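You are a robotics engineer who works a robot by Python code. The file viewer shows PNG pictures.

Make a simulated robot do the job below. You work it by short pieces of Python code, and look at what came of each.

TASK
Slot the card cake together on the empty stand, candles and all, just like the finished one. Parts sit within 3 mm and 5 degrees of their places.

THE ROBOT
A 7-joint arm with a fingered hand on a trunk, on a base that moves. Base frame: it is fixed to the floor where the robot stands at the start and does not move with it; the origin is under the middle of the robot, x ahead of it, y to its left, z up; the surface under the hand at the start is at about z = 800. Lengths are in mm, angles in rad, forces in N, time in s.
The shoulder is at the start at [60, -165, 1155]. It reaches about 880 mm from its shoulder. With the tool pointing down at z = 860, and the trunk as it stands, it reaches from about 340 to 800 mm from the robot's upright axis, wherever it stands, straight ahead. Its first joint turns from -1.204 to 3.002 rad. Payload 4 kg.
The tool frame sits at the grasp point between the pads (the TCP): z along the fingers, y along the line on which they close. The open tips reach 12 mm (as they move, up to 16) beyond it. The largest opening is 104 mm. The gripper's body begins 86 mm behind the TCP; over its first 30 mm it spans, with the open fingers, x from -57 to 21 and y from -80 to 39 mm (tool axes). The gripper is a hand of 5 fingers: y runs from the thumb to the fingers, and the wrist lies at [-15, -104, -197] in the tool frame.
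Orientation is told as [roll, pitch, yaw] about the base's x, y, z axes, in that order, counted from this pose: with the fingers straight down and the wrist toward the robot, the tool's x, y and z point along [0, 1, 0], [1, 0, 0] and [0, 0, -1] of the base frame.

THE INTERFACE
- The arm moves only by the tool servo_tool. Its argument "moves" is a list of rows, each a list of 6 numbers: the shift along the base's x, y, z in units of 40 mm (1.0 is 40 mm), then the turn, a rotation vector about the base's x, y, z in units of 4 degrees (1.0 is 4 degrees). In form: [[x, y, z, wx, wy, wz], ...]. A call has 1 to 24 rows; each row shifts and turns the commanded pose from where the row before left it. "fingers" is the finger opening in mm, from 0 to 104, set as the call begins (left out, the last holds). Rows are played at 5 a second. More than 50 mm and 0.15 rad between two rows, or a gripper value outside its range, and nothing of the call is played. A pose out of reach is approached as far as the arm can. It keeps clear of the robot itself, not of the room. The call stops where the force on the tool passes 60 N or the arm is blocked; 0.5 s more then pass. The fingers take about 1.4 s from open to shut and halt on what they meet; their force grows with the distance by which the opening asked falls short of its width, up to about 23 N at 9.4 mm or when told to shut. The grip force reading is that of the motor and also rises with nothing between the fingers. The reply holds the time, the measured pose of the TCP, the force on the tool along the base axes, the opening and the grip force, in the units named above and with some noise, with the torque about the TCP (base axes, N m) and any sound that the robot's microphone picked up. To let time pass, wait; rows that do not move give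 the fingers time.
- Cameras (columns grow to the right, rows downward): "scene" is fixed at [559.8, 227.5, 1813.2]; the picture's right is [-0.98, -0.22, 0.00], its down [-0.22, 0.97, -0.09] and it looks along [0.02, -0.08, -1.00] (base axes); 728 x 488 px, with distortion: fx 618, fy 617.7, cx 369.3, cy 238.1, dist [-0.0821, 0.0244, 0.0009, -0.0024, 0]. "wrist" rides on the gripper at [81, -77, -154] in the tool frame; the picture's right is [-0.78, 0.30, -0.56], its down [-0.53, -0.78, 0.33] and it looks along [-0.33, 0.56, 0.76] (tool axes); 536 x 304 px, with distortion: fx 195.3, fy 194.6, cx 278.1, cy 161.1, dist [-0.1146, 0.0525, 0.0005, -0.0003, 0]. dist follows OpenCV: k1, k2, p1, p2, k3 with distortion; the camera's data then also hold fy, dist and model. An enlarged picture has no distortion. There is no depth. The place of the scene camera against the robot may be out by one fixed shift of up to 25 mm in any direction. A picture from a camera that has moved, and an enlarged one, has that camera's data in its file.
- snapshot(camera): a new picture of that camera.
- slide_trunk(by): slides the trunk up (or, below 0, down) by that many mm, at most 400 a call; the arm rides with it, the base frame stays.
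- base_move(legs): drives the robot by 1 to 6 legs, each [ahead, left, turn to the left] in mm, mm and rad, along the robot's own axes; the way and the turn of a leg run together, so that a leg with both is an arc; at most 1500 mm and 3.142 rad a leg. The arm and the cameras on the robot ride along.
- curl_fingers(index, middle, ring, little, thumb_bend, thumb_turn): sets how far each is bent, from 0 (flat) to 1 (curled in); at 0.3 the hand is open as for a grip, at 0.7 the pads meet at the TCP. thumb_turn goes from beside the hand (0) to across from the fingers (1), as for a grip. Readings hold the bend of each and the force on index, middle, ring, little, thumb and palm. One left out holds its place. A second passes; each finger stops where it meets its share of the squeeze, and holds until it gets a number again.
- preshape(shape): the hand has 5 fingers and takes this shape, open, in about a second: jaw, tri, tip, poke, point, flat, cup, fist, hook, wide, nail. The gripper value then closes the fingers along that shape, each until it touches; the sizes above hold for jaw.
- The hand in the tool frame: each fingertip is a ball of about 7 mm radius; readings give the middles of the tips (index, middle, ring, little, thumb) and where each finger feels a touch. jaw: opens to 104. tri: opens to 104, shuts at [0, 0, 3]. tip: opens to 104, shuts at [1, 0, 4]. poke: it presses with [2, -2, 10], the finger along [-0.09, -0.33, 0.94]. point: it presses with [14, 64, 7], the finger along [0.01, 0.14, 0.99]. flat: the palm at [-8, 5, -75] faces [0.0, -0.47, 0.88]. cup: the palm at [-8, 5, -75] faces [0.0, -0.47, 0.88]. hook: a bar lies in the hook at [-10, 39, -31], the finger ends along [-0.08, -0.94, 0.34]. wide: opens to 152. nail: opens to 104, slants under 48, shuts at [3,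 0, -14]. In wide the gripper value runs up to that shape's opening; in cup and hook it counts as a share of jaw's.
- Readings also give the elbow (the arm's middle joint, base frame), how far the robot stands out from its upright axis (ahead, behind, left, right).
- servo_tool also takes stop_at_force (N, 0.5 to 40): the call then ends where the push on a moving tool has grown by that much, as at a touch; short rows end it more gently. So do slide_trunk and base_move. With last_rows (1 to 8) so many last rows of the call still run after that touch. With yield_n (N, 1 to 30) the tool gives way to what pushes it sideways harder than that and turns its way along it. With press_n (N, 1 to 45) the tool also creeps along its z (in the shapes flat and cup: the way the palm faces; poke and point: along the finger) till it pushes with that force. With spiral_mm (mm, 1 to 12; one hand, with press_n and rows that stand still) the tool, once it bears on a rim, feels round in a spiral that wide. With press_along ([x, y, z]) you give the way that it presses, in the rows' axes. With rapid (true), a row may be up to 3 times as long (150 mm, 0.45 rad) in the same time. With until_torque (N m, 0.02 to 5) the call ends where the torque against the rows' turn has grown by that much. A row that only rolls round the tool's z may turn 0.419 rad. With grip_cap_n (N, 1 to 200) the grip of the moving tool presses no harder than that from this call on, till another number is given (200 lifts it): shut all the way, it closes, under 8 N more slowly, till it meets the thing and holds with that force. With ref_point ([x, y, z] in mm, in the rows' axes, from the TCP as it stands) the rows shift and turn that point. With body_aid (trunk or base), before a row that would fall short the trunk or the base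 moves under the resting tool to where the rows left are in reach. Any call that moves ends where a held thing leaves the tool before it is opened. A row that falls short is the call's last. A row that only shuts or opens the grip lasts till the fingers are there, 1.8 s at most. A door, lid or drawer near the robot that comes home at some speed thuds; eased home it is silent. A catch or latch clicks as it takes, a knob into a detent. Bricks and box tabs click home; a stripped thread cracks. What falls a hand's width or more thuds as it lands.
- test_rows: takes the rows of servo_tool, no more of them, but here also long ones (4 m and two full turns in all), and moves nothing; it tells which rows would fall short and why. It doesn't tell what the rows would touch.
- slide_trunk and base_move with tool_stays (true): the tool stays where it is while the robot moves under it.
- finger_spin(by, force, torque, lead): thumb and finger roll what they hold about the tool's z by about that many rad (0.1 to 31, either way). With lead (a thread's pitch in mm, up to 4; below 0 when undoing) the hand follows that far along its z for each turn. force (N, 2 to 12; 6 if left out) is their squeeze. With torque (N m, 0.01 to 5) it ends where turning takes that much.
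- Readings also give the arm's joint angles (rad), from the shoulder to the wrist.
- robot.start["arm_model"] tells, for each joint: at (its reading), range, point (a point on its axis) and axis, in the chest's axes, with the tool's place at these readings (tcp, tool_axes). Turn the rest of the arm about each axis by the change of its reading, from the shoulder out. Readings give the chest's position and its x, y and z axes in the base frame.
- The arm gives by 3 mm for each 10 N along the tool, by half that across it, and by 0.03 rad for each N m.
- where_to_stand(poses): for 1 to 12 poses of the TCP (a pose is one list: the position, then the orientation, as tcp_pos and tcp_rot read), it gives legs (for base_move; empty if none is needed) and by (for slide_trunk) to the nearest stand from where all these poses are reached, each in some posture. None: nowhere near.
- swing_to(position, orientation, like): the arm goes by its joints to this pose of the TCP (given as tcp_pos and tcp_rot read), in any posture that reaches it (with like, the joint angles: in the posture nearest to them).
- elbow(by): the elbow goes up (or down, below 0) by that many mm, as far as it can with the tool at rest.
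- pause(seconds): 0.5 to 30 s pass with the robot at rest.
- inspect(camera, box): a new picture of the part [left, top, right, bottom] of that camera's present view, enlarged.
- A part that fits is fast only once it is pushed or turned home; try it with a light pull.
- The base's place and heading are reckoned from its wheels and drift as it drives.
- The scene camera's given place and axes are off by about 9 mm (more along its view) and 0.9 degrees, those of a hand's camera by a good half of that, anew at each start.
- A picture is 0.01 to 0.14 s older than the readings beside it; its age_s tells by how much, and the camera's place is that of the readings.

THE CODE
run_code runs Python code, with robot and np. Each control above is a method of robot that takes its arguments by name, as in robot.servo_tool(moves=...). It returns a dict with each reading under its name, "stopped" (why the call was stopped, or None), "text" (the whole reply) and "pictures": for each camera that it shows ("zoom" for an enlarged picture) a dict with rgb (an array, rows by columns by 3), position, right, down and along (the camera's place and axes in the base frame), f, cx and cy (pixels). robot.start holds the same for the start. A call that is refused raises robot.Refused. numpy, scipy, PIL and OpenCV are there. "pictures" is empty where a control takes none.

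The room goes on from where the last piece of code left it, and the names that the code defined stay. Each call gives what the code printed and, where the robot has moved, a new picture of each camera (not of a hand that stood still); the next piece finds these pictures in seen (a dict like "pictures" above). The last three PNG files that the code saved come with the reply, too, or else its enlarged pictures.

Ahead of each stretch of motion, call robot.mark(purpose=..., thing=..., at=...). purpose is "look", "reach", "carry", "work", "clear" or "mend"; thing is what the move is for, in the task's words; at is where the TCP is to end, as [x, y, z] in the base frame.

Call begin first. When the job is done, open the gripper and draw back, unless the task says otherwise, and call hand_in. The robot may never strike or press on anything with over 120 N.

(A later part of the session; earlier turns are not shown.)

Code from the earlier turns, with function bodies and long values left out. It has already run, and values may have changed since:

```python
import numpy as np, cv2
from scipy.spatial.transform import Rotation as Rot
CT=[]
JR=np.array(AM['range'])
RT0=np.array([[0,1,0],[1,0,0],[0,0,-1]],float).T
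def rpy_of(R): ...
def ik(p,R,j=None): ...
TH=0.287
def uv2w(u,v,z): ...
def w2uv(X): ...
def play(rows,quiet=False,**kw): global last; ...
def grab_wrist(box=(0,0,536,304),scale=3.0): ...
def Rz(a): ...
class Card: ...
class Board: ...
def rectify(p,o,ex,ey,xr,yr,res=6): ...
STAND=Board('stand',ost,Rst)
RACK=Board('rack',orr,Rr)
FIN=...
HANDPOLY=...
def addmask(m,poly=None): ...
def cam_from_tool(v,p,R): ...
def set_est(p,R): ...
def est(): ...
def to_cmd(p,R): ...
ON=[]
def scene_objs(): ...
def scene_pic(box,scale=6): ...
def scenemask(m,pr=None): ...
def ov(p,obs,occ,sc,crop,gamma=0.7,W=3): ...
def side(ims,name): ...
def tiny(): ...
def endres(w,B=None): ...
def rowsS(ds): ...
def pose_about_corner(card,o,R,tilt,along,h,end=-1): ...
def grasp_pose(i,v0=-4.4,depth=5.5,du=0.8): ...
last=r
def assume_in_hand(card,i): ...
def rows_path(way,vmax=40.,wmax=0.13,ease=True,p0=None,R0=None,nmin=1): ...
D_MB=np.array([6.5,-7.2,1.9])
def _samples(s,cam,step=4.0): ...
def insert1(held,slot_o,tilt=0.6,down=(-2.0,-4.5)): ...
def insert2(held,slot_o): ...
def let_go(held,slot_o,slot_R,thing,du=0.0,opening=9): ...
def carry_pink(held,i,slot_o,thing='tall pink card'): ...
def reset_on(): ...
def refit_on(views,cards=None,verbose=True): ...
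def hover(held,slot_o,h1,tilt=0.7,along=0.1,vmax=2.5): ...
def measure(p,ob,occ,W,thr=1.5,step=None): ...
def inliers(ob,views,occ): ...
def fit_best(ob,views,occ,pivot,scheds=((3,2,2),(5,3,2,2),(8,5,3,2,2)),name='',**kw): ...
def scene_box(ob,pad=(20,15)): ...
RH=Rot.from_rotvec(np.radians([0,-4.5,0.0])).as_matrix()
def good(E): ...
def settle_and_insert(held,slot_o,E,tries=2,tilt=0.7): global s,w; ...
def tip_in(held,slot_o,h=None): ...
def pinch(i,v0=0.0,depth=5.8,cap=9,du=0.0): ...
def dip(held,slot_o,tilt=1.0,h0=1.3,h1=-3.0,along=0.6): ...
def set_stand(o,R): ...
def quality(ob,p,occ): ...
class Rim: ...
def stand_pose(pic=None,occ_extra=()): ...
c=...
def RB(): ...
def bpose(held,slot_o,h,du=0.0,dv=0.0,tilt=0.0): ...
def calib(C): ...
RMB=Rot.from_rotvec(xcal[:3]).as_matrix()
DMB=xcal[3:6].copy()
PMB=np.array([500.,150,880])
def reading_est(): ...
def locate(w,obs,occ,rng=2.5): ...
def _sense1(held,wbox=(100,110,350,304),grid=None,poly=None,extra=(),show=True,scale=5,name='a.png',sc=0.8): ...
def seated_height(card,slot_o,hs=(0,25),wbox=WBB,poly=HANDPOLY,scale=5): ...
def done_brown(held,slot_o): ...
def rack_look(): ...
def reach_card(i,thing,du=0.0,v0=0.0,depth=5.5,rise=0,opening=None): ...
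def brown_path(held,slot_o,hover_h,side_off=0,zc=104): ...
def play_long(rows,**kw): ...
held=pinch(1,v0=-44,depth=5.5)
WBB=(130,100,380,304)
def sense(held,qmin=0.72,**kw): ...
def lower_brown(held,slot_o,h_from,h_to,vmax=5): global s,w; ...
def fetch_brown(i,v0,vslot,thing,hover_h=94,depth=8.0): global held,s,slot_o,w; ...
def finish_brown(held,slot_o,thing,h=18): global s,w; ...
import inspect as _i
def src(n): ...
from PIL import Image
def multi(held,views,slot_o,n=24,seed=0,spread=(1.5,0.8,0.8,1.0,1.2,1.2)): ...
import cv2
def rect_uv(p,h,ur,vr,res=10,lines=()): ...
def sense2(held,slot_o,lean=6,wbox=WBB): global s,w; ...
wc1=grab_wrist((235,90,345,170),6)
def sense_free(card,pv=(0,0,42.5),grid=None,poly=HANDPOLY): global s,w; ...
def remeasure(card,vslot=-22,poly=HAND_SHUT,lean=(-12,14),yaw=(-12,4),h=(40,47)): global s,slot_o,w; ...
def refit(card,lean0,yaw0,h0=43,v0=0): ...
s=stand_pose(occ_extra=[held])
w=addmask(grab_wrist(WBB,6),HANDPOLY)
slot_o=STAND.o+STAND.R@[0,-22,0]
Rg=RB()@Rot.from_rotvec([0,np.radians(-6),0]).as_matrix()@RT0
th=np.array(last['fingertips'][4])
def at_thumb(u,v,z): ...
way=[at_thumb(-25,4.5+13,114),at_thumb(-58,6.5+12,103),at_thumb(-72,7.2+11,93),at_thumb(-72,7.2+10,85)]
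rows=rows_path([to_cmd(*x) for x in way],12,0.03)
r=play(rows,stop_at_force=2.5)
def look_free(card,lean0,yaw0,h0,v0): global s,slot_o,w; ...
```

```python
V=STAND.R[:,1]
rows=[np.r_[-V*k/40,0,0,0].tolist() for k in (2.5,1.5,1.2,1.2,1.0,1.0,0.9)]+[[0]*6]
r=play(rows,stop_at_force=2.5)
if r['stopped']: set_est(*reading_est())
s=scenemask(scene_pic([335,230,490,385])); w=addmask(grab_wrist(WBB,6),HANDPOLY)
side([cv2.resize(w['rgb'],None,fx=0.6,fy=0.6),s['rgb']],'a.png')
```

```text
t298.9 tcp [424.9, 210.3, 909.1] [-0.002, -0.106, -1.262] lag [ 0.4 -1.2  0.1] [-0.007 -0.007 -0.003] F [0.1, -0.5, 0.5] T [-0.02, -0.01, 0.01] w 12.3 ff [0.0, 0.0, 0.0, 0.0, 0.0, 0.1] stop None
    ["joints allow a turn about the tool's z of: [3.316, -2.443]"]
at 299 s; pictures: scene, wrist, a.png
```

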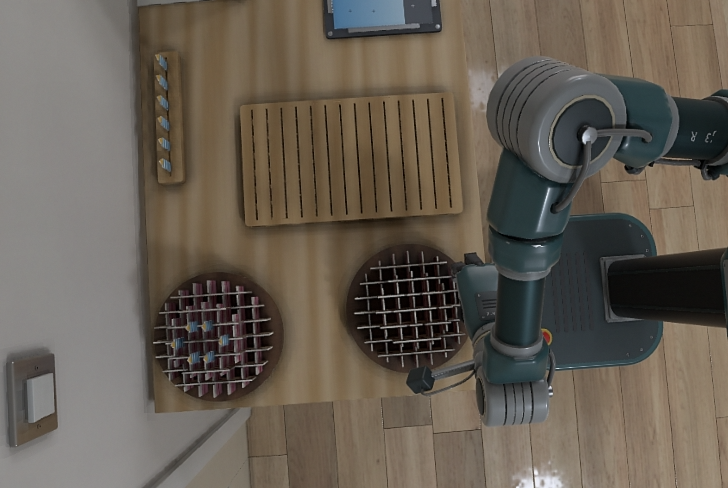

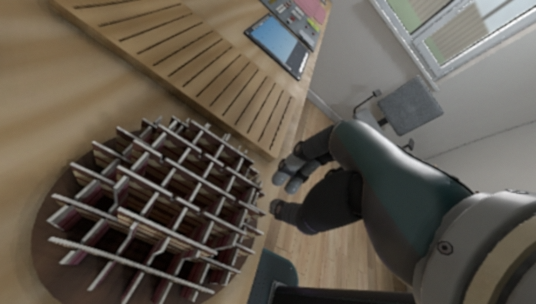

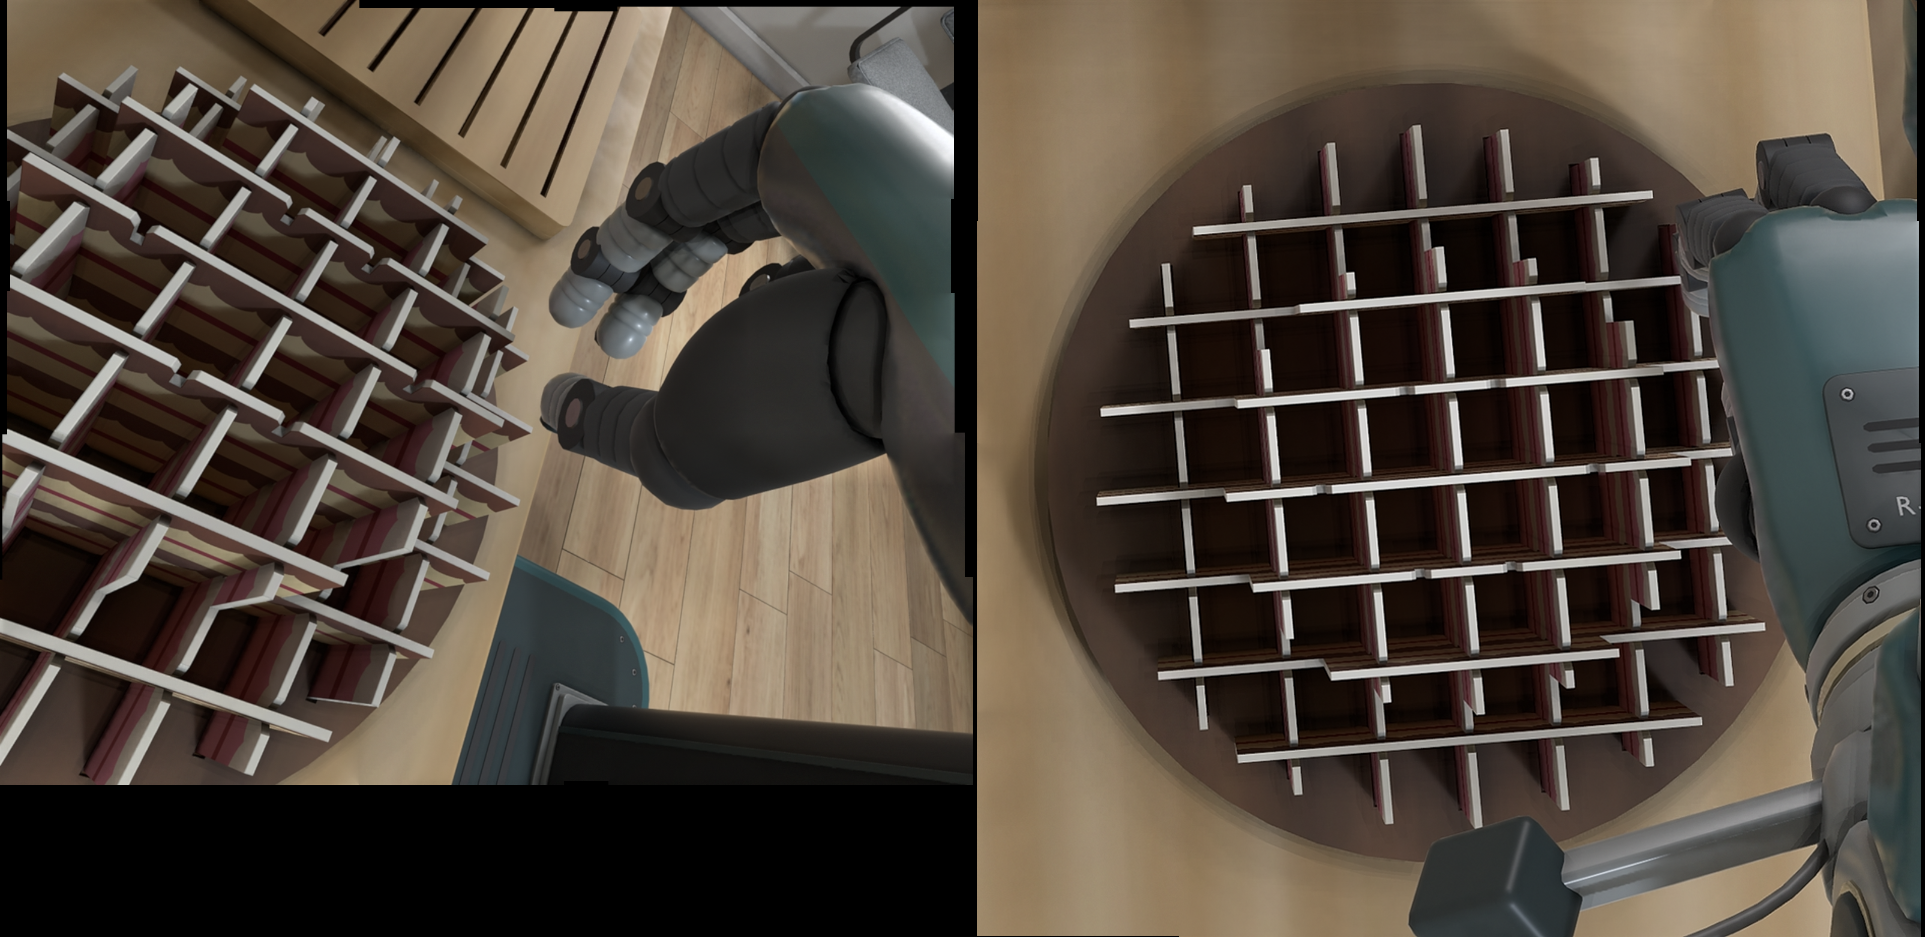

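```python
done_brown(held,slot_o); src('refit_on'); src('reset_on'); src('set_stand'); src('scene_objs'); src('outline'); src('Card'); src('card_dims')
s=stand_pose()
w=addmask(grab_wrist((20,100,300,304),5),HANDPOLY); locate(w,[STAND,RACK]+ON,scene_objs())
refit_on([w,s],ON)
side([ov(w,ON,scene_objs(),0.8,(0,0,1500,1200)),ov(s,ON,scene_objs(),0.9,(0,0,930,930))],'a.png')
```

```text
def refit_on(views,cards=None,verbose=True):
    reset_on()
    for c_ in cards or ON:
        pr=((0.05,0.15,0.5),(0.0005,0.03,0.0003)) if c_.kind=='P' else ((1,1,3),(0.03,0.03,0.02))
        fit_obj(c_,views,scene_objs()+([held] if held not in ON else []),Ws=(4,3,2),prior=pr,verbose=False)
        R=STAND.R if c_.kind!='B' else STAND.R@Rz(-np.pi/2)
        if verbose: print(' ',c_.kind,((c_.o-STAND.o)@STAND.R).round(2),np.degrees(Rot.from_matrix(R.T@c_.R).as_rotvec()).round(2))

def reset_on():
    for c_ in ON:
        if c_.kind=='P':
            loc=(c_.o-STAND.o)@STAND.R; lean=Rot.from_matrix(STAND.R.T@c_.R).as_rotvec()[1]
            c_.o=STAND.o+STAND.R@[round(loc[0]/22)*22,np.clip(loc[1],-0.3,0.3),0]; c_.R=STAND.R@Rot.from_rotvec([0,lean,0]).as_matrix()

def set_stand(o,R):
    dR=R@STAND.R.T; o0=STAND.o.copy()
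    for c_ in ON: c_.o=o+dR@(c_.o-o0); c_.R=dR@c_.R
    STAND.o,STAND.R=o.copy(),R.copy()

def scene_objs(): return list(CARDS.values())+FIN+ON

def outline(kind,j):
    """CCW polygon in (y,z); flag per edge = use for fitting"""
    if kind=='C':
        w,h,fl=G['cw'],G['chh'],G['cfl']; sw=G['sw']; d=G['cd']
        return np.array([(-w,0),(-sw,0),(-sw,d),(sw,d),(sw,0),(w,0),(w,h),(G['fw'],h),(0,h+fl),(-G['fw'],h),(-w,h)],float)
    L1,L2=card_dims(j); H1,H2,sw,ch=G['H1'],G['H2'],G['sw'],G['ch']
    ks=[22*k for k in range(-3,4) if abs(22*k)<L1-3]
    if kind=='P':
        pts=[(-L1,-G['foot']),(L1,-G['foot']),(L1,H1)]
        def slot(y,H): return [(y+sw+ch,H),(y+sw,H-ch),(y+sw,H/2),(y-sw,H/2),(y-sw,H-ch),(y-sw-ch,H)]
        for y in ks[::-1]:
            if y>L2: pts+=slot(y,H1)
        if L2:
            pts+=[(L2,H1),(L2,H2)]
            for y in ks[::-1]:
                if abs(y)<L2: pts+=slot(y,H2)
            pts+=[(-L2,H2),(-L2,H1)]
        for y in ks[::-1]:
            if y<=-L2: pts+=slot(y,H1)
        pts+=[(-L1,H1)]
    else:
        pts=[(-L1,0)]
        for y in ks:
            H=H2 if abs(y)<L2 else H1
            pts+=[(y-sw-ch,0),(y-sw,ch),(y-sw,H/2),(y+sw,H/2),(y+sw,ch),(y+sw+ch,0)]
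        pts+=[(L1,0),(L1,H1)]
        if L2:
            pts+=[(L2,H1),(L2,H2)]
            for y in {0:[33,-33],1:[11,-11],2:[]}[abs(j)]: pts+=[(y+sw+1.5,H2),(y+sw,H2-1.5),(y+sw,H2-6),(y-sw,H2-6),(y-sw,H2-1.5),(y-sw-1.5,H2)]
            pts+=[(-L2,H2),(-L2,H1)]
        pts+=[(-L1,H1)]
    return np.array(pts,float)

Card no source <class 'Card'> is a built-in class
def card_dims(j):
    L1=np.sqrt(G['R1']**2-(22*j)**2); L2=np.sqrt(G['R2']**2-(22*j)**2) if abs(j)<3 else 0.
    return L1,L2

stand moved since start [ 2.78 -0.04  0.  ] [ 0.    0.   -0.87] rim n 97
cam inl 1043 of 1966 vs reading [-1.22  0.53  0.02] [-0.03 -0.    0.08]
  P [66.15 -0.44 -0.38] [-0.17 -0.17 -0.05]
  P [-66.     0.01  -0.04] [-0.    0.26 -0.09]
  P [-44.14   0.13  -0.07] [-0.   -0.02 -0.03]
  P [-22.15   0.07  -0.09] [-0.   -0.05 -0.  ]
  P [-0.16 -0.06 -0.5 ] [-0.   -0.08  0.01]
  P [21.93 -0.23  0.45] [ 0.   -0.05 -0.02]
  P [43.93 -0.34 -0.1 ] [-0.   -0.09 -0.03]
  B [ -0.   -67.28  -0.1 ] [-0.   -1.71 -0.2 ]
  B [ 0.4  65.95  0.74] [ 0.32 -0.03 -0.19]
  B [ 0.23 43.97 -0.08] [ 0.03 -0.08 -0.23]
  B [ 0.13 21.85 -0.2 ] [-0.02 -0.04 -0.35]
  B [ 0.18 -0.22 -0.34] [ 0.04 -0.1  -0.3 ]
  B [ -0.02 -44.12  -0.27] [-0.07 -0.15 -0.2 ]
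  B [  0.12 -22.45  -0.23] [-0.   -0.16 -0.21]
at 299 s; pictures: none, as the robot has not moved
```

```python
CTa=np.array(CT); print(CTa)
ev=CTa[-1]-CTa[0]; ev[2]=0; ev/=np.linalg.norm(ev); eu=np.array([ev[1],-ev[0],0]); print('holder yaw',np.arctan2(eu[1],eu[0]),np.linalg.norm(np.diff(CTa,axis=0),axis=1))
o=CTa[-1]*[1,1,0]-eu*1.0+[0,0,822]
im=rectify(wc1,o,-ev,np.array([0,0,1.]),(-25,55),(-20,55),12); im=np.ascontiguousarray(im)
for k in range(-20,55,10):
    cv2.line(im,(0,(55-k)*12),(15,(55-k)*12),(255,0,0),1); cv2.putText(im,str(k),(18,(55-k)*12+4),0,0.45,(255,0,0))
for k in range(-20,55,10):
    cv2.line(im,((k+25)*12,0),((k+25)*12,15),(255,0,0),1); cv2.putText(im,str(k),((k+25)*12-8,28),0,0.45,(255,0,0))
Image.fromarray(im).save('a.png')
print([ (c.kind,c.j) for c in FIN][:30] if hasattr(FIN[0],'j') else FIN[0].__dict__.keys())
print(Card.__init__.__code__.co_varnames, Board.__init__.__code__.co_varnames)
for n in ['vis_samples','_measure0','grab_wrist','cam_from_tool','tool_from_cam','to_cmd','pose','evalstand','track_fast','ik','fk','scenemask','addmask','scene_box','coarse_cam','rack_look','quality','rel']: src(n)
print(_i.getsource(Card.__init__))
```

```text
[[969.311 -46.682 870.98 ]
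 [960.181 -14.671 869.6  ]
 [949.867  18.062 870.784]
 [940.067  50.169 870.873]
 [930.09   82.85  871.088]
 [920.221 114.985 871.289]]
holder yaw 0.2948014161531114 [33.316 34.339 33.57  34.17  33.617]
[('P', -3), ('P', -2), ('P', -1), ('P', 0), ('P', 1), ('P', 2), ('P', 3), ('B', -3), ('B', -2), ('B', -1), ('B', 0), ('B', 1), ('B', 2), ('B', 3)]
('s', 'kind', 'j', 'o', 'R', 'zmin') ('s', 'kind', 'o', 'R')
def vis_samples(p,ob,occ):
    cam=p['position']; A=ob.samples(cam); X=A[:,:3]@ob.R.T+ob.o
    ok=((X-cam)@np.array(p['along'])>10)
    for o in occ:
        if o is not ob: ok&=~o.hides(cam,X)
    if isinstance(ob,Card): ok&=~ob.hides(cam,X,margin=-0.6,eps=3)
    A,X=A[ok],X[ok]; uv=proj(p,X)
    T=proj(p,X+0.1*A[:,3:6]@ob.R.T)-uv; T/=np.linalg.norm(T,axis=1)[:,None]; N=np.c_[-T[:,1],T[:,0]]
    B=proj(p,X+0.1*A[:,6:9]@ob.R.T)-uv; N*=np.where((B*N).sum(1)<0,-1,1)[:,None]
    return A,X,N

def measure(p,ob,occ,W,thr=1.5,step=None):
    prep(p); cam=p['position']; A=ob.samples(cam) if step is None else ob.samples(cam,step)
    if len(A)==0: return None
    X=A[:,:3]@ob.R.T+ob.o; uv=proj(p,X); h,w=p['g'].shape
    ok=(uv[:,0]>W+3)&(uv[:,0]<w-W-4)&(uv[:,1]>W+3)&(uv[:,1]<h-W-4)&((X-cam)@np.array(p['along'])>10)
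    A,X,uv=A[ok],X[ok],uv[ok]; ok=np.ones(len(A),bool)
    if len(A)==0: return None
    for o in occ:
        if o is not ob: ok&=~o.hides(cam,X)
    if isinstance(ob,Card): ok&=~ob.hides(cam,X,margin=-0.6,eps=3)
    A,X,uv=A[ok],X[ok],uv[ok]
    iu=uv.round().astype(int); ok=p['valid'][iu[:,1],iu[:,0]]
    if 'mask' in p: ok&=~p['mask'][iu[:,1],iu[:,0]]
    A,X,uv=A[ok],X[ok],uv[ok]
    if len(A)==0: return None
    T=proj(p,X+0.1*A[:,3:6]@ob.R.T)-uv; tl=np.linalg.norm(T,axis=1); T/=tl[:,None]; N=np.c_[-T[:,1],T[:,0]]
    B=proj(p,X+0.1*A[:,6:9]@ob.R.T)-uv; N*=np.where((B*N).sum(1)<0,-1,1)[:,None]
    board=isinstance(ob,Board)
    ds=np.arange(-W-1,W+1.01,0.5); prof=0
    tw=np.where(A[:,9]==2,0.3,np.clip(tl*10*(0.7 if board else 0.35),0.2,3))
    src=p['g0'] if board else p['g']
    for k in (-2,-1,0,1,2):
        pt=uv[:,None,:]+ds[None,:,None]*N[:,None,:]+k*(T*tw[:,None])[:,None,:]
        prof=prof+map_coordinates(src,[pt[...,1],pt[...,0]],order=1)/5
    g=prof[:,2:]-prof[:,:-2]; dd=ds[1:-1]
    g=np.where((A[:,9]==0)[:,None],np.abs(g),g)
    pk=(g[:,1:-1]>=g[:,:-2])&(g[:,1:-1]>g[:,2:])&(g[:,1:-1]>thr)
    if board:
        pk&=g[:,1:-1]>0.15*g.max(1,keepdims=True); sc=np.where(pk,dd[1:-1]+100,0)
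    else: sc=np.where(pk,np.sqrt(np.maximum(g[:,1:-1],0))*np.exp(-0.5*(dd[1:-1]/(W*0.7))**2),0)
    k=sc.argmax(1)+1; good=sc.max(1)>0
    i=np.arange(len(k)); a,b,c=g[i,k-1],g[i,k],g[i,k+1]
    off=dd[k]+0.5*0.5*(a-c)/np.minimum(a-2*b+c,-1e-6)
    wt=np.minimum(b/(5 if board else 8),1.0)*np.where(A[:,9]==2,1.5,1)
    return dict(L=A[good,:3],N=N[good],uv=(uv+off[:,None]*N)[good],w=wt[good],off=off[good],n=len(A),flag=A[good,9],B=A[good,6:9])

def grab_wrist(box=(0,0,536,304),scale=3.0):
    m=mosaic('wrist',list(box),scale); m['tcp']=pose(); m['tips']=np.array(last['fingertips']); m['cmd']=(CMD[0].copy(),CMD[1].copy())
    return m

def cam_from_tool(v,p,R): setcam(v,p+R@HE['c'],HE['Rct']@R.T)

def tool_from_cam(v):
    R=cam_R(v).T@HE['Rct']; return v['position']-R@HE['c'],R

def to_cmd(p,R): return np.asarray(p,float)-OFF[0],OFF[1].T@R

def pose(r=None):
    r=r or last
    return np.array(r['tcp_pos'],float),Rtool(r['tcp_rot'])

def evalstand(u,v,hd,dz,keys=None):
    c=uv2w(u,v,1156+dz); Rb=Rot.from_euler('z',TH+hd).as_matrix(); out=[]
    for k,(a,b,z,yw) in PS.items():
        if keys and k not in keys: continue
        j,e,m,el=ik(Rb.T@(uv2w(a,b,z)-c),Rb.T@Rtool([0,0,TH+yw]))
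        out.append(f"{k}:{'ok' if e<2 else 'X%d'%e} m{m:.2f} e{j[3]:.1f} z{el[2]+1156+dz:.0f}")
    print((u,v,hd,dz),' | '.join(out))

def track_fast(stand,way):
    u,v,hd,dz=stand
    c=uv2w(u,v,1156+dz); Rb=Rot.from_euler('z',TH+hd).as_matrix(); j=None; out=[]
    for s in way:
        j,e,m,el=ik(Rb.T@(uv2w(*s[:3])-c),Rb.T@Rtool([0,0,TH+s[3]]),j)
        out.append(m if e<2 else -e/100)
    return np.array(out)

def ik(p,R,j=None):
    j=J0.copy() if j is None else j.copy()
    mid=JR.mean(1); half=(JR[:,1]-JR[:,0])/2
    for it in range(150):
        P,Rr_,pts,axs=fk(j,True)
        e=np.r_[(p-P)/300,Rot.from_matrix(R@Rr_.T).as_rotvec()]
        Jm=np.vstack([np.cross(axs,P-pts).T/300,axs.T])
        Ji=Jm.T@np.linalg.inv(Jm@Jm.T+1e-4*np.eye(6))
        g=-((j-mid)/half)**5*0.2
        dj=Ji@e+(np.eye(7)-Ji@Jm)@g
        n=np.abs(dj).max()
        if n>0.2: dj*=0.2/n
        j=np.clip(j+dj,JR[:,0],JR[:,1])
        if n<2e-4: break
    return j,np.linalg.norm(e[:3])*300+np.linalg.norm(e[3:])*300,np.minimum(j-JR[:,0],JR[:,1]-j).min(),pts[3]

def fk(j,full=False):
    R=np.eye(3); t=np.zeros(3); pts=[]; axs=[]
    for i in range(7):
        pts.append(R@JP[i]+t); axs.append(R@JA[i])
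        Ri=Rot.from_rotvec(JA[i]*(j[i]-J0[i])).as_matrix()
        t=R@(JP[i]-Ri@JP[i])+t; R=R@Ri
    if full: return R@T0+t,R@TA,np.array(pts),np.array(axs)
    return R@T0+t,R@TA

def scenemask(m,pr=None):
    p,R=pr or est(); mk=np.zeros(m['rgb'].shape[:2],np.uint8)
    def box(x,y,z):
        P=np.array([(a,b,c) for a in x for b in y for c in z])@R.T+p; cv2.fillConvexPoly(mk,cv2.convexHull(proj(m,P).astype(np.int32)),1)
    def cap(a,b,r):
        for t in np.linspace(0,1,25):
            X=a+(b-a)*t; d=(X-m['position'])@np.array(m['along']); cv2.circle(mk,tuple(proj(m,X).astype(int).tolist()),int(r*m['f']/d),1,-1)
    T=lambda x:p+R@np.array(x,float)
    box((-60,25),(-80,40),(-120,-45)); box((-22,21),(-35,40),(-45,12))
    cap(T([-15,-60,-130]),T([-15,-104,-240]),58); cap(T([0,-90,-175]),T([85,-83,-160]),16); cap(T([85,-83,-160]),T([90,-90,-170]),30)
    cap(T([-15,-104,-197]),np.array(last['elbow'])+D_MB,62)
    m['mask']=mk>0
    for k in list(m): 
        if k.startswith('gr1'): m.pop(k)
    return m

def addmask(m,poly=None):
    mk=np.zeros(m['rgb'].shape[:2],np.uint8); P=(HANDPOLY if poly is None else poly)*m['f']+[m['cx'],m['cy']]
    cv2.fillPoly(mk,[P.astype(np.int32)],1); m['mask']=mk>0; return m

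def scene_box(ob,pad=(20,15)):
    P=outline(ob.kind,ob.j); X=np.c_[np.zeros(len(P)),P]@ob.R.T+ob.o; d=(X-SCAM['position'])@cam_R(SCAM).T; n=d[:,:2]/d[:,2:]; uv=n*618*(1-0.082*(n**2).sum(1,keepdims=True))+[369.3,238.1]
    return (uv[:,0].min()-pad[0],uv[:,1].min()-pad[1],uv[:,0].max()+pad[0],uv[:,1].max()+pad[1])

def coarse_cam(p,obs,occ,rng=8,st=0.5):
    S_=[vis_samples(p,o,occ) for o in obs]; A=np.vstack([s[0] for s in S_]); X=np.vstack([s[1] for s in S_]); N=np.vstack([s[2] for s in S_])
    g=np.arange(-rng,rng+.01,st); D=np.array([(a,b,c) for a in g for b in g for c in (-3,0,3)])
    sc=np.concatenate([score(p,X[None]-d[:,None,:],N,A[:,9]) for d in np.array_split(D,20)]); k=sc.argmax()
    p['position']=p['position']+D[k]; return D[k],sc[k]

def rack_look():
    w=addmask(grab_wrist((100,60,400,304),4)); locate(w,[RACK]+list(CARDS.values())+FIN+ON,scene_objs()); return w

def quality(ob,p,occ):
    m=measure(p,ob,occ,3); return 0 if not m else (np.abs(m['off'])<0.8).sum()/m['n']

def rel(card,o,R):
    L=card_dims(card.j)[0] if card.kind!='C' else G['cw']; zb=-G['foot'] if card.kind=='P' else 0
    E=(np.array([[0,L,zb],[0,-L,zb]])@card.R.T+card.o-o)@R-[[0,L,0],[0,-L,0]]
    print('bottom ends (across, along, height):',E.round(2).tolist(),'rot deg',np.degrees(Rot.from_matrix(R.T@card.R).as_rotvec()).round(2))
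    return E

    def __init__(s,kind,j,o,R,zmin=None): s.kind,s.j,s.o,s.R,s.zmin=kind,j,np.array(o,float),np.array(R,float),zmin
at 299 s; pictures: a.png
```

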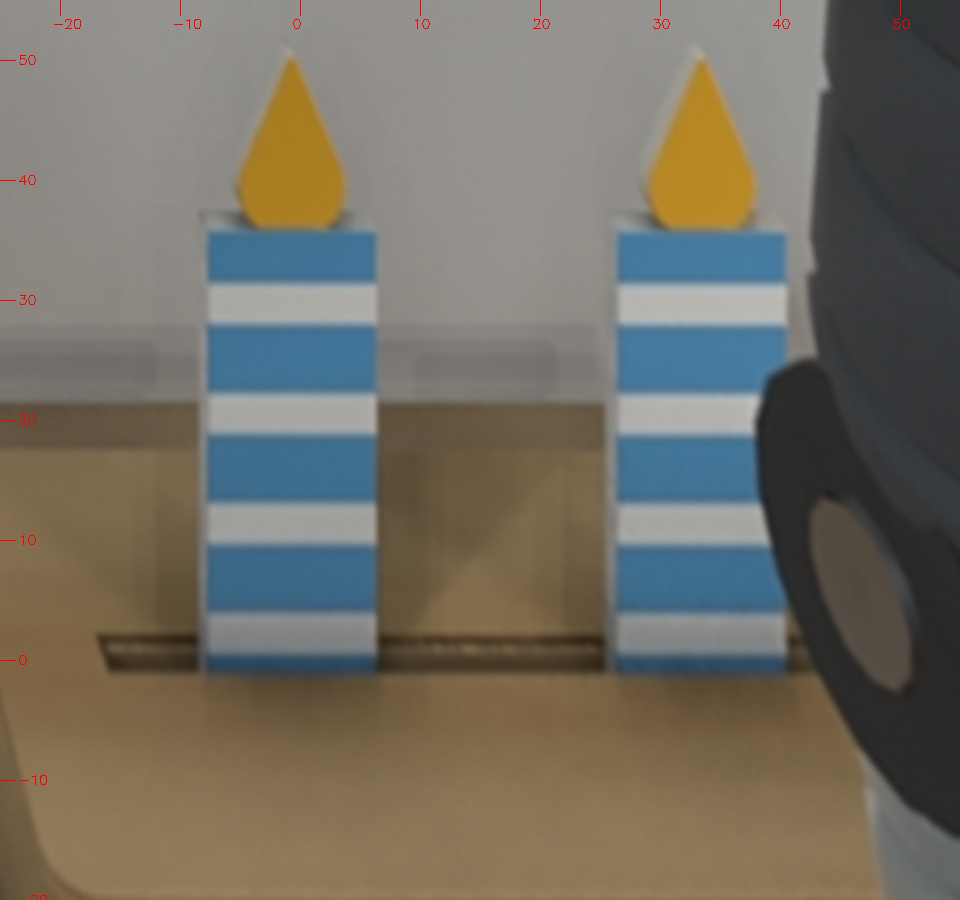

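```python
wH=grab_wrist((150,110,380,290),6); cam_from_tool(wH,*est()); p,R=est()
def grid_on(im,xr,yr,res,st=10):
    im=np.ascontiguousarray((255*(im/255.)**0.65).astype(np.uint8))
    for k in range(int(np.ceil(yr[0]/st)*st),int(yr[1]),st):
        y=int((yr[1]-k)*res); im[y,::4]=(255,0,0); cv2.putText(im,str(k),(2,y-2),0,0.4,(255,255,0))
    for k in range(int(np.ceil(xr[0]/st)*st),int(xr[1]),st):
        x=int((k-xr[0])*res); im[::4,x]=(255,0,0); cv2.putText(im,str(k),(x+2,12),0,0.4,(255,255,0))
    return im
ims=[]
for x0 in (8,17):
    ims.append(grid_on(rectify(wH,p+R@[x0,0,0],R[:,1],-R[:,2],(-70,60),(-20,80),6),(-70,60),(-20,80),6))
side(ims,'a.png')
c=[c for c in ON if c.kind=='B'][3]
im=grid_on(rectify(wH,c.o+STAND.R[:,1]*1.0,STAND.R[:,0],np.array([0,0,1.]),(-20,20),(70,92),24),(-20,20),(70,92),24,2); Image.fromarray(im).save('b.png'); print(last['fingertips'])
```

```text
Traceback (most recent call last):
  File "code136", line 11, in <module>
    ims.append(grid_on(rectify(wH,p+R@[x0,0,0],R[:,1],-R[:,2],(-70,60),(-20,80),6),(-70,60),(-20,80),6))
               ~~~~~~~^^^^^^^^^^^^^^^^^^^^^^^^^^^^^^^^^^^^^^^^^^^^^^^^^^^^^^^^^^^^^^^^^^^^^^^^^^^^^^^^^
  File "code136", line 5, in grid_on
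    y=int((yr[1]-k)*res); im[y,::4]=(255,0,0); cv2.putText(im,str(k),(2,y-2),0,0.4,(255,255,0))
                          ~~^^^^^^^
IndexError: index 600 is out of bounds for axis 0 with size 600
at 299 s; pictures: 2825_zoom.png, 2826_zoom.png, 2827_zoom.png
```

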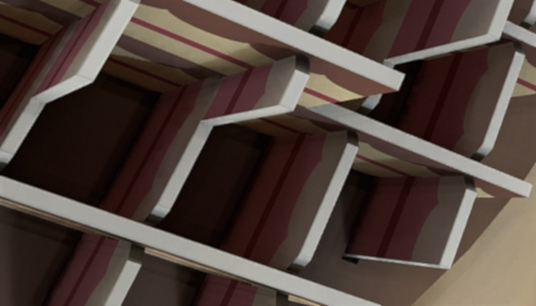

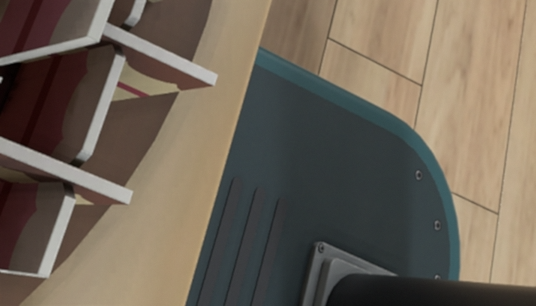

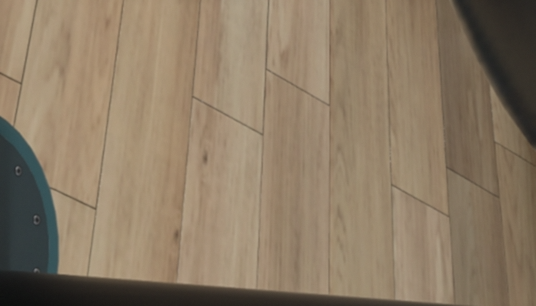

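```python
def grid_on(im,xr,yr,res,st=10):
    im=np.ascontiguousarray((255*(im/255.)**0.65).astype(np.uint8))
    for k in range(int(np.ceil(yr[0]/st)*st),int(yr[1]),st):
        y=min(im.shape[0]-1,int((yr[1]-k)*res)); im[y,::4]=(255,0,0); cv2.putText(im,str(k),(2,y-2),0,0.4,(255,255,0))
    for k in range(int(np.ceil(xr[0]/st)*st),int(xr[1]),st):
        x=int((k-xr[0])*res); im[::4,x]=(255,0,0); cv2.putText(im,str(k),(x+2,12),0,0.4,(255,255,0))
    return im
ims=[]
for x0 in (8,17):
    ims.append(grid_on(rectify(wH,p+R@[x0,0,0],R[:,1],-R[:,2],(-70,60),(-20,80),6),(-70,60),(-20,80),6))
side(ims,'a.png')
c=[c for c in ON if c.kind=='B'][3]
im=grid_on(rectify(wH,c.o+STAND.R[:,1]*1.0,STAND.R[:,0],np.array([0,0,1.]),(-20,20),(70,92),24),(-20,20),(70,92),24,2); Image.fromarray(im).save('b.png'); print(last['fingertips'])
```

```text
[[9.2, 13.0, 4.3], [-8.2, 13.8, 2.9], [-25.2, -7.5, -56.6], [-34.9, -7.7, -62.0], [0.5, -14.6, 2.7]]
at 299 s; pictures: a.png, b.png
```

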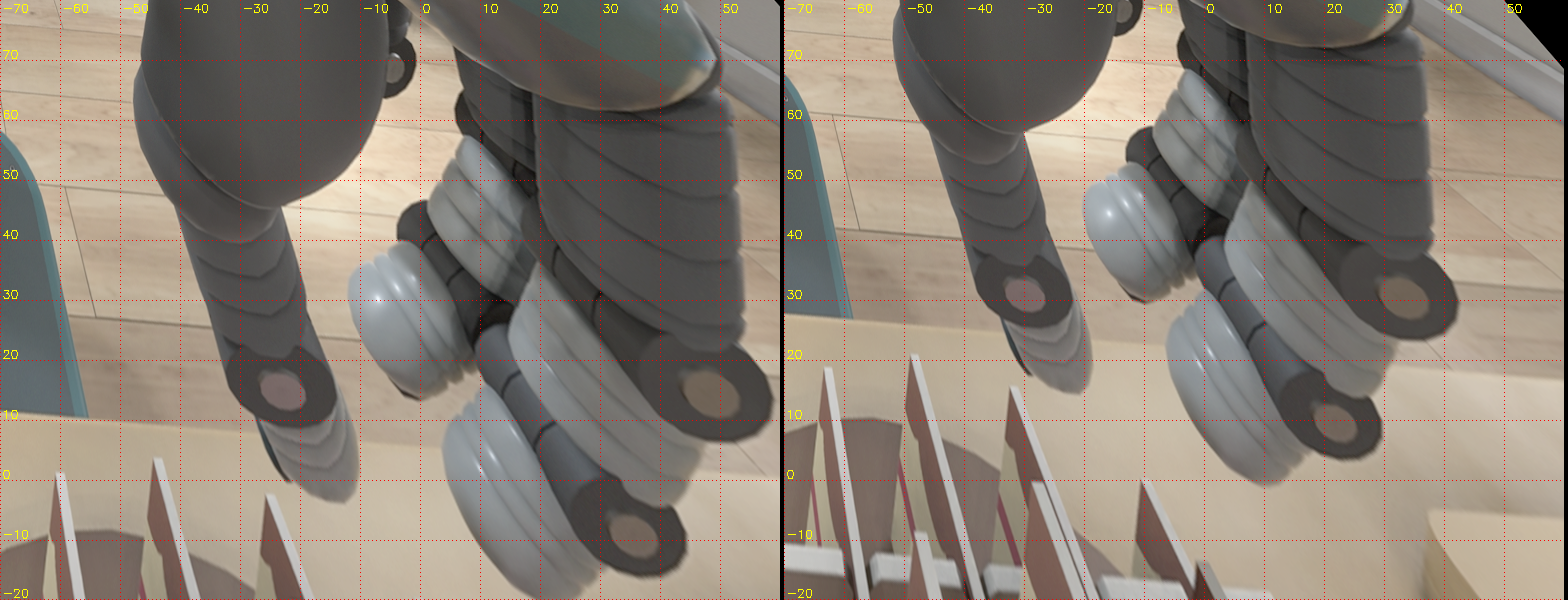

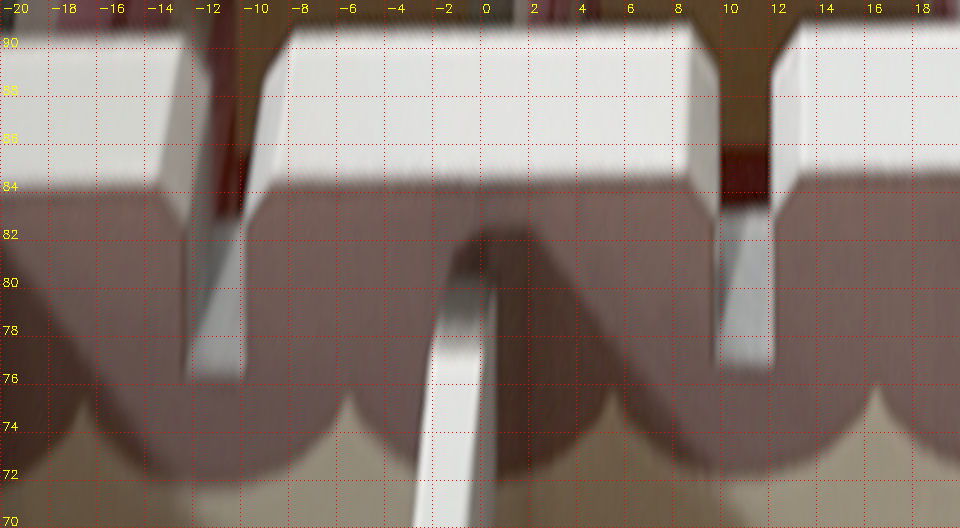

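```python
print(w2uv(STAND.o),[w2uv(c).round(0) for c in CTa[[0,-1]]],last['robot x, y, heading'],last['chest position'],last['trunk travel left (down, up)'],last['stands out'],last['joint angles'])
print(JR.round(2).tolist()); print(np.degrees(Rot.from_matrix(STAND.R).as_rotvec()),np.degrees(TH))
RHOLD=Rz(0.2948); Rgh=RHOLD@RH@RT0; Rgc=STAND.R@RH@RT0
KP=[(np.r_[CTa[0][:2],858.]-D_MB,Rgh),(np.r_[CTa[-1][:2],858.]-D_MB,Rgh),(np.r_[CTa[0][:2],910.]-D_MB,Rgh),(STAND.o+STAND.R@[-33,0,122]-D_MB,Rgc),(STAND.o+STAND.R@[11,22,160]-D_MB,Rgc),(STAND.o+STAND.R@[-11,22,122]-D_MB,Rgc)]
def evals(u,v,hd,dz):
    c=uv2w(u,v,1156+dz); Rb=Rot.from_euler('z',TH+hd).as_matrix(); out=[]; js=[]; j=None
    for p_,R_ in KP:
        j,e,m,el=ik(Rb.T@(p_-c),Rb.T@R_,j); out.append(m if e<2 else -e/100); js.append(j)
    return np.array(out),np.array(js)
import time; t0=time.time(); res_=[]
for u in (170,210,250):
  for v in (-40,20,70,120):
    for hd in (-0.2,0,0.25):
      for dz in (0,):
        m,js=evals(u,v,hd,dz); res_.append((m.min(),u,v,hd,dz,m.round(2),js[:,3].round(1)))
res_.sort(key=lambda t:-t[0])
for t in res_[:14]: print(t)
print(time.time()-t0)
print(robot.where_to_stand(poses=[list(p_)+list(rpy_of(R_)) for p_,R_ in KP])['text']); tiny()
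```

```text
[541.827 101.89  823.009] [array([ 916., -319.,  871.]), array([ 915., -150.,  871.])] [7.6, 124.8, 0.288] [10.7, 122.9, 1154.8] [-650.0, 260.0] [461.0, 240.0, 240.0, 254.0] [1.929, 0.103, -2.128, 1.845, -1.337, 1.749, -0.023]
[[-1.15, 2.97], [-0.4, 2.57], [-2.57, 2.57], [0.03, 2.51], [-2.86, 2.86], [-2.01, 2.01], [-3.0, 3.0]]
[ 0.     0.    17.473] 16.443888720254627
(np.float64(0.2487946404615942), 170, -40, 0, 0, array([0.42, 0.74, 0.39, 0.26, 0.31, 0.25]), array([1.1, 1.1, 1.1, 2.2, 2. , 2.1]))
(np.float64(0.2000133790733587), 170, -40, 0.25, 0, array([0.5 , 0.62, 0.45, 0.2 , 0.34, 0.3 ]), array([1.3, 1.4, 1.3, 2.3, 2.2, 2.2]))
(np.float64(0.1748940829856002), 210, -40, 0, 0, array([0.58, 0.62, 0.53, 0.18, 0.25, 0.17]), array([1.3, 1.4, 1.3, 2.3, 2.1, 2.2]))
(np.float64(0.1542573451443361), 210, -40, 0.25, 0, array([0.62, 0.52, 0.55, 0.15, 0.27, 0.25]), array([1.5, 1.6, 1.5, 2.4, 2.2, 2.3]))
(np.float64(0.1521824898003179), 210, 20, -0.2, 0, array([0.23, 0.73, 0.22, 0.15, 0.27, 0.19]), array([1. , 1.2, 1.1, 2.4, 2.2, 2.3]))
(np.float64(0.1412506484823357), 170, 20, 0, 0, array([0.16, 0.75, 0.16, 0.14, 0.29, 0.25]), array([1. , 1.1, 1. , 2.4, 2.2, 2.3]))
(np.float64(0.12602498612044943), 250, -40, 0.25, 0, array([0.66, 0.45, 0.62, 0.13, 0.23, 0.21]), array([1.6, 1.7, 1.7, 2.4, 2.3, 2.3]))
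(np.float64(0.09918238309529048), 170, -40, -0.2, 0, array([0.25, 0.54, 0.25, 0.13, 0.15, 0.1 ]), array([0.8, 0.9, 0.9, 2.1, 2. , 2. ]))
(np.float64(0.08889544376674019), 250, 20, -0.2, 0, array([0.42, 0.64, 0.38, 0.09, 0.21, 0.11]), array([1.2, 1.4, 1.3, 2.4, 2.3, 2.3]))
(np.float64(0.0835886164596451), 250, -40, 0, 0, array([0.69, 0.52, 0.63, 0.08, 0.18, 0.09]), array([1.5, 1.6, 1.5, 2.3, 2.2, 2.2]))
(np.float64(0.07414267869341984), 210, 20, 0, 0, array([0.35, 0.66, 0.32, 0.07, 0.21, 0.17]), array([1.2, 1.4, 1.2, 2.4, 2.3, 2.3]))
(np.float64(0.04042998233901701), 210, -40, -0.2, 0, array([0.48, 0.66, 0.45, 0.06, 0.11, 0.04]), array([1.1, 1.2, 1.2, 2.2, 2. , 2.1]))
(np.float64(0.02377598267759362), 250, 20, 0, 0, array([0.48, 0.55, 0.43, 0.02, 0.14, 0.12]), array([1.4, 1.6, 1.4, 2.5, 2.4, 2.4]))
(np.float64(0.020729067697800474), 170, 20, 0.25, 0, array([0.25, 0.67, 0.23, 0.02, 0.16, 0.12]), array([1.1, 1.4, 1.2, 2.5, 2.4, 2.4]))
5.890175104141235
legs: [[150.0, -150.0, 0.0], [0.0, 0.0, 0.262]]
by: 0.0
at 299 s; pictures: scene, wrist, a.png
```

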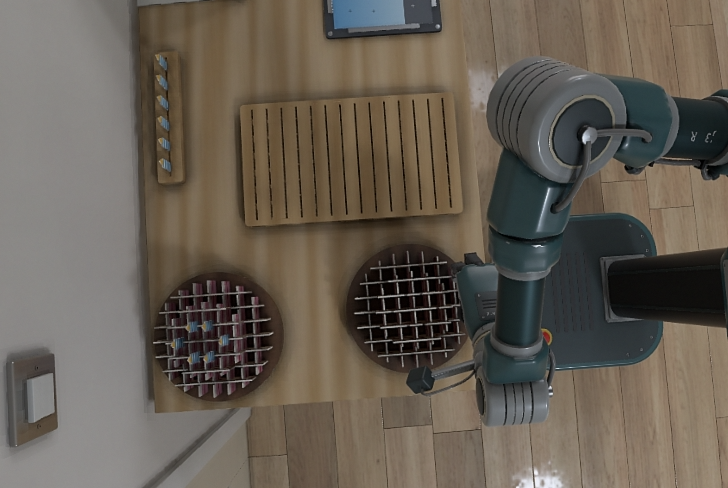

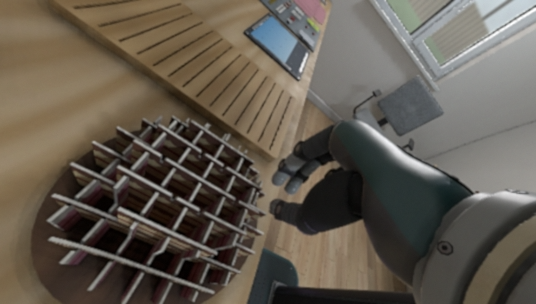

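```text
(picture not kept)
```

```python
res_=[]
for u in (110,135,160):
  for v in (-50,-90,-130,-170):
    for hd in (0,0.15,0.3):
      for dz in (0,40):
        m,js=evals(u,v,hd,dz); res_.append((round(m.min(),2),u,v,hd,dz,m.round(2),js[:,3].round(1)))
res_.sort(key=lambda t:-t[0])
for t in res_[:10]: print(t)
print('hd=0,dz=0:')
for t in [t for t in res_ if t[3]==0 and t[4]==0][:6]: print(t)
m,js=evals(160,-70,0,0); print(m.round(2)); print(js.round(2))
print(PMB,DMB,Rot.from_matrix(RMB).as_rotvec(),D_MB); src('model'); tiny()
```

```text
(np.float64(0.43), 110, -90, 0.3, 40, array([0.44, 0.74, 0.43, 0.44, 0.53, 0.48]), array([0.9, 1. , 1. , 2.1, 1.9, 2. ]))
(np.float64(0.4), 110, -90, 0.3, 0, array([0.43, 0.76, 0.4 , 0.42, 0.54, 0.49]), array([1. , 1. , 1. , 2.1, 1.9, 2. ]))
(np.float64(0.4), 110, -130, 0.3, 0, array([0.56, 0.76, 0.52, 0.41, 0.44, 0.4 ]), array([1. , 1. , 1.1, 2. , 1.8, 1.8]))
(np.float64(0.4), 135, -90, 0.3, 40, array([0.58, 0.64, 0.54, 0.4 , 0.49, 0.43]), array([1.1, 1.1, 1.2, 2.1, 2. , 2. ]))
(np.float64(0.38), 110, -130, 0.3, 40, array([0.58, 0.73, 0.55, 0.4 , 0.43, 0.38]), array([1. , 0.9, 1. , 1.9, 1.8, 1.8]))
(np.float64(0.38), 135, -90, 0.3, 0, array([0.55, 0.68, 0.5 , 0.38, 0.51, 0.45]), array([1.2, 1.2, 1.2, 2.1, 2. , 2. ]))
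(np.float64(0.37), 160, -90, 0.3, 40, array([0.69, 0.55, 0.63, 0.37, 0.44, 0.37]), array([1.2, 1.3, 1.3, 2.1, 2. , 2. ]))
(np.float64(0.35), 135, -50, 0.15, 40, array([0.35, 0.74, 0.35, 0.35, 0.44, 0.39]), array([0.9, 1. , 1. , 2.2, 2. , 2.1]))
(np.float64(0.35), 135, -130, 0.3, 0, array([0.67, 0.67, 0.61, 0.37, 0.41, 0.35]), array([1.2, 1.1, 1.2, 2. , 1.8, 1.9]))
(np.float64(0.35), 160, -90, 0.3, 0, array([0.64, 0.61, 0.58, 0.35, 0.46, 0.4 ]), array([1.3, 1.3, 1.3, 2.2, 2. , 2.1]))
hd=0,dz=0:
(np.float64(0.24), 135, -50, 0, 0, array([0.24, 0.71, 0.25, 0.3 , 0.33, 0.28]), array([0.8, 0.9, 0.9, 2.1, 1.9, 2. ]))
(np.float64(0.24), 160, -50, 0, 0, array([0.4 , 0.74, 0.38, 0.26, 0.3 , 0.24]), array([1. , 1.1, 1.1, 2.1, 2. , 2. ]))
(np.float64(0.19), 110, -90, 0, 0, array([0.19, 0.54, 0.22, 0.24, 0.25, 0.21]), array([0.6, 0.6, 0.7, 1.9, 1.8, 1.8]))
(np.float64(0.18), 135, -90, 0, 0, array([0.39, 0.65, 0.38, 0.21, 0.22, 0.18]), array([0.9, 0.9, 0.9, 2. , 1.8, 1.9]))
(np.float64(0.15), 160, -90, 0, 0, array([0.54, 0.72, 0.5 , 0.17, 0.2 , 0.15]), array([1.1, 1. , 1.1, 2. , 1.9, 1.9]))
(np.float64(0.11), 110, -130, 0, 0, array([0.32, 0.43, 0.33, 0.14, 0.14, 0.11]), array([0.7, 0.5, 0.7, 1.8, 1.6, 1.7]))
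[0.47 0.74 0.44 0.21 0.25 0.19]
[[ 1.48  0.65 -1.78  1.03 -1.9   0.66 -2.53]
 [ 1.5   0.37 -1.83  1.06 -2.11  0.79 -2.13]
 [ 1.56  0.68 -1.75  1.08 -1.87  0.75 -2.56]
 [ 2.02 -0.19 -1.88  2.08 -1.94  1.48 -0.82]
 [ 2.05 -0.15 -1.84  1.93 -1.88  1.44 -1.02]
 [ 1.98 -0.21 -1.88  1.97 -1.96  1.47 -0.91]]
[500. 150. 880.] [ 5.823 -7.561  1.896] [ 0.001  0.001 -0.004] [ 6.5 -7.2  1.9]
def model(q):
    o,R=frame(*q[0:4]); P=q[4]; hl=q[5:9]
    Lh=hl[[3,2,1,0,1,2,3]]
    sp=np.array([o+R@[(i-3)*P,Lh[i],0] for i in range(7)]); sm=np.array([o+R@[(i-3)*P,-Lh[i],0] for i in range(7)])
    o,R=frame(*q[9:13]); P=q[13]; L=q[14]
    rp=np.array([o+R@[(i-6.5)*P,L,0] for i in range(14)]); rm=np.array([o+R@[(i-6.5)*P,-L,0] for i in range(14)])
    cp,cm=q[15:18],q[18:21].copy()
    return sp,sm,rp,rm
at 299 s; pictures: a.png
```

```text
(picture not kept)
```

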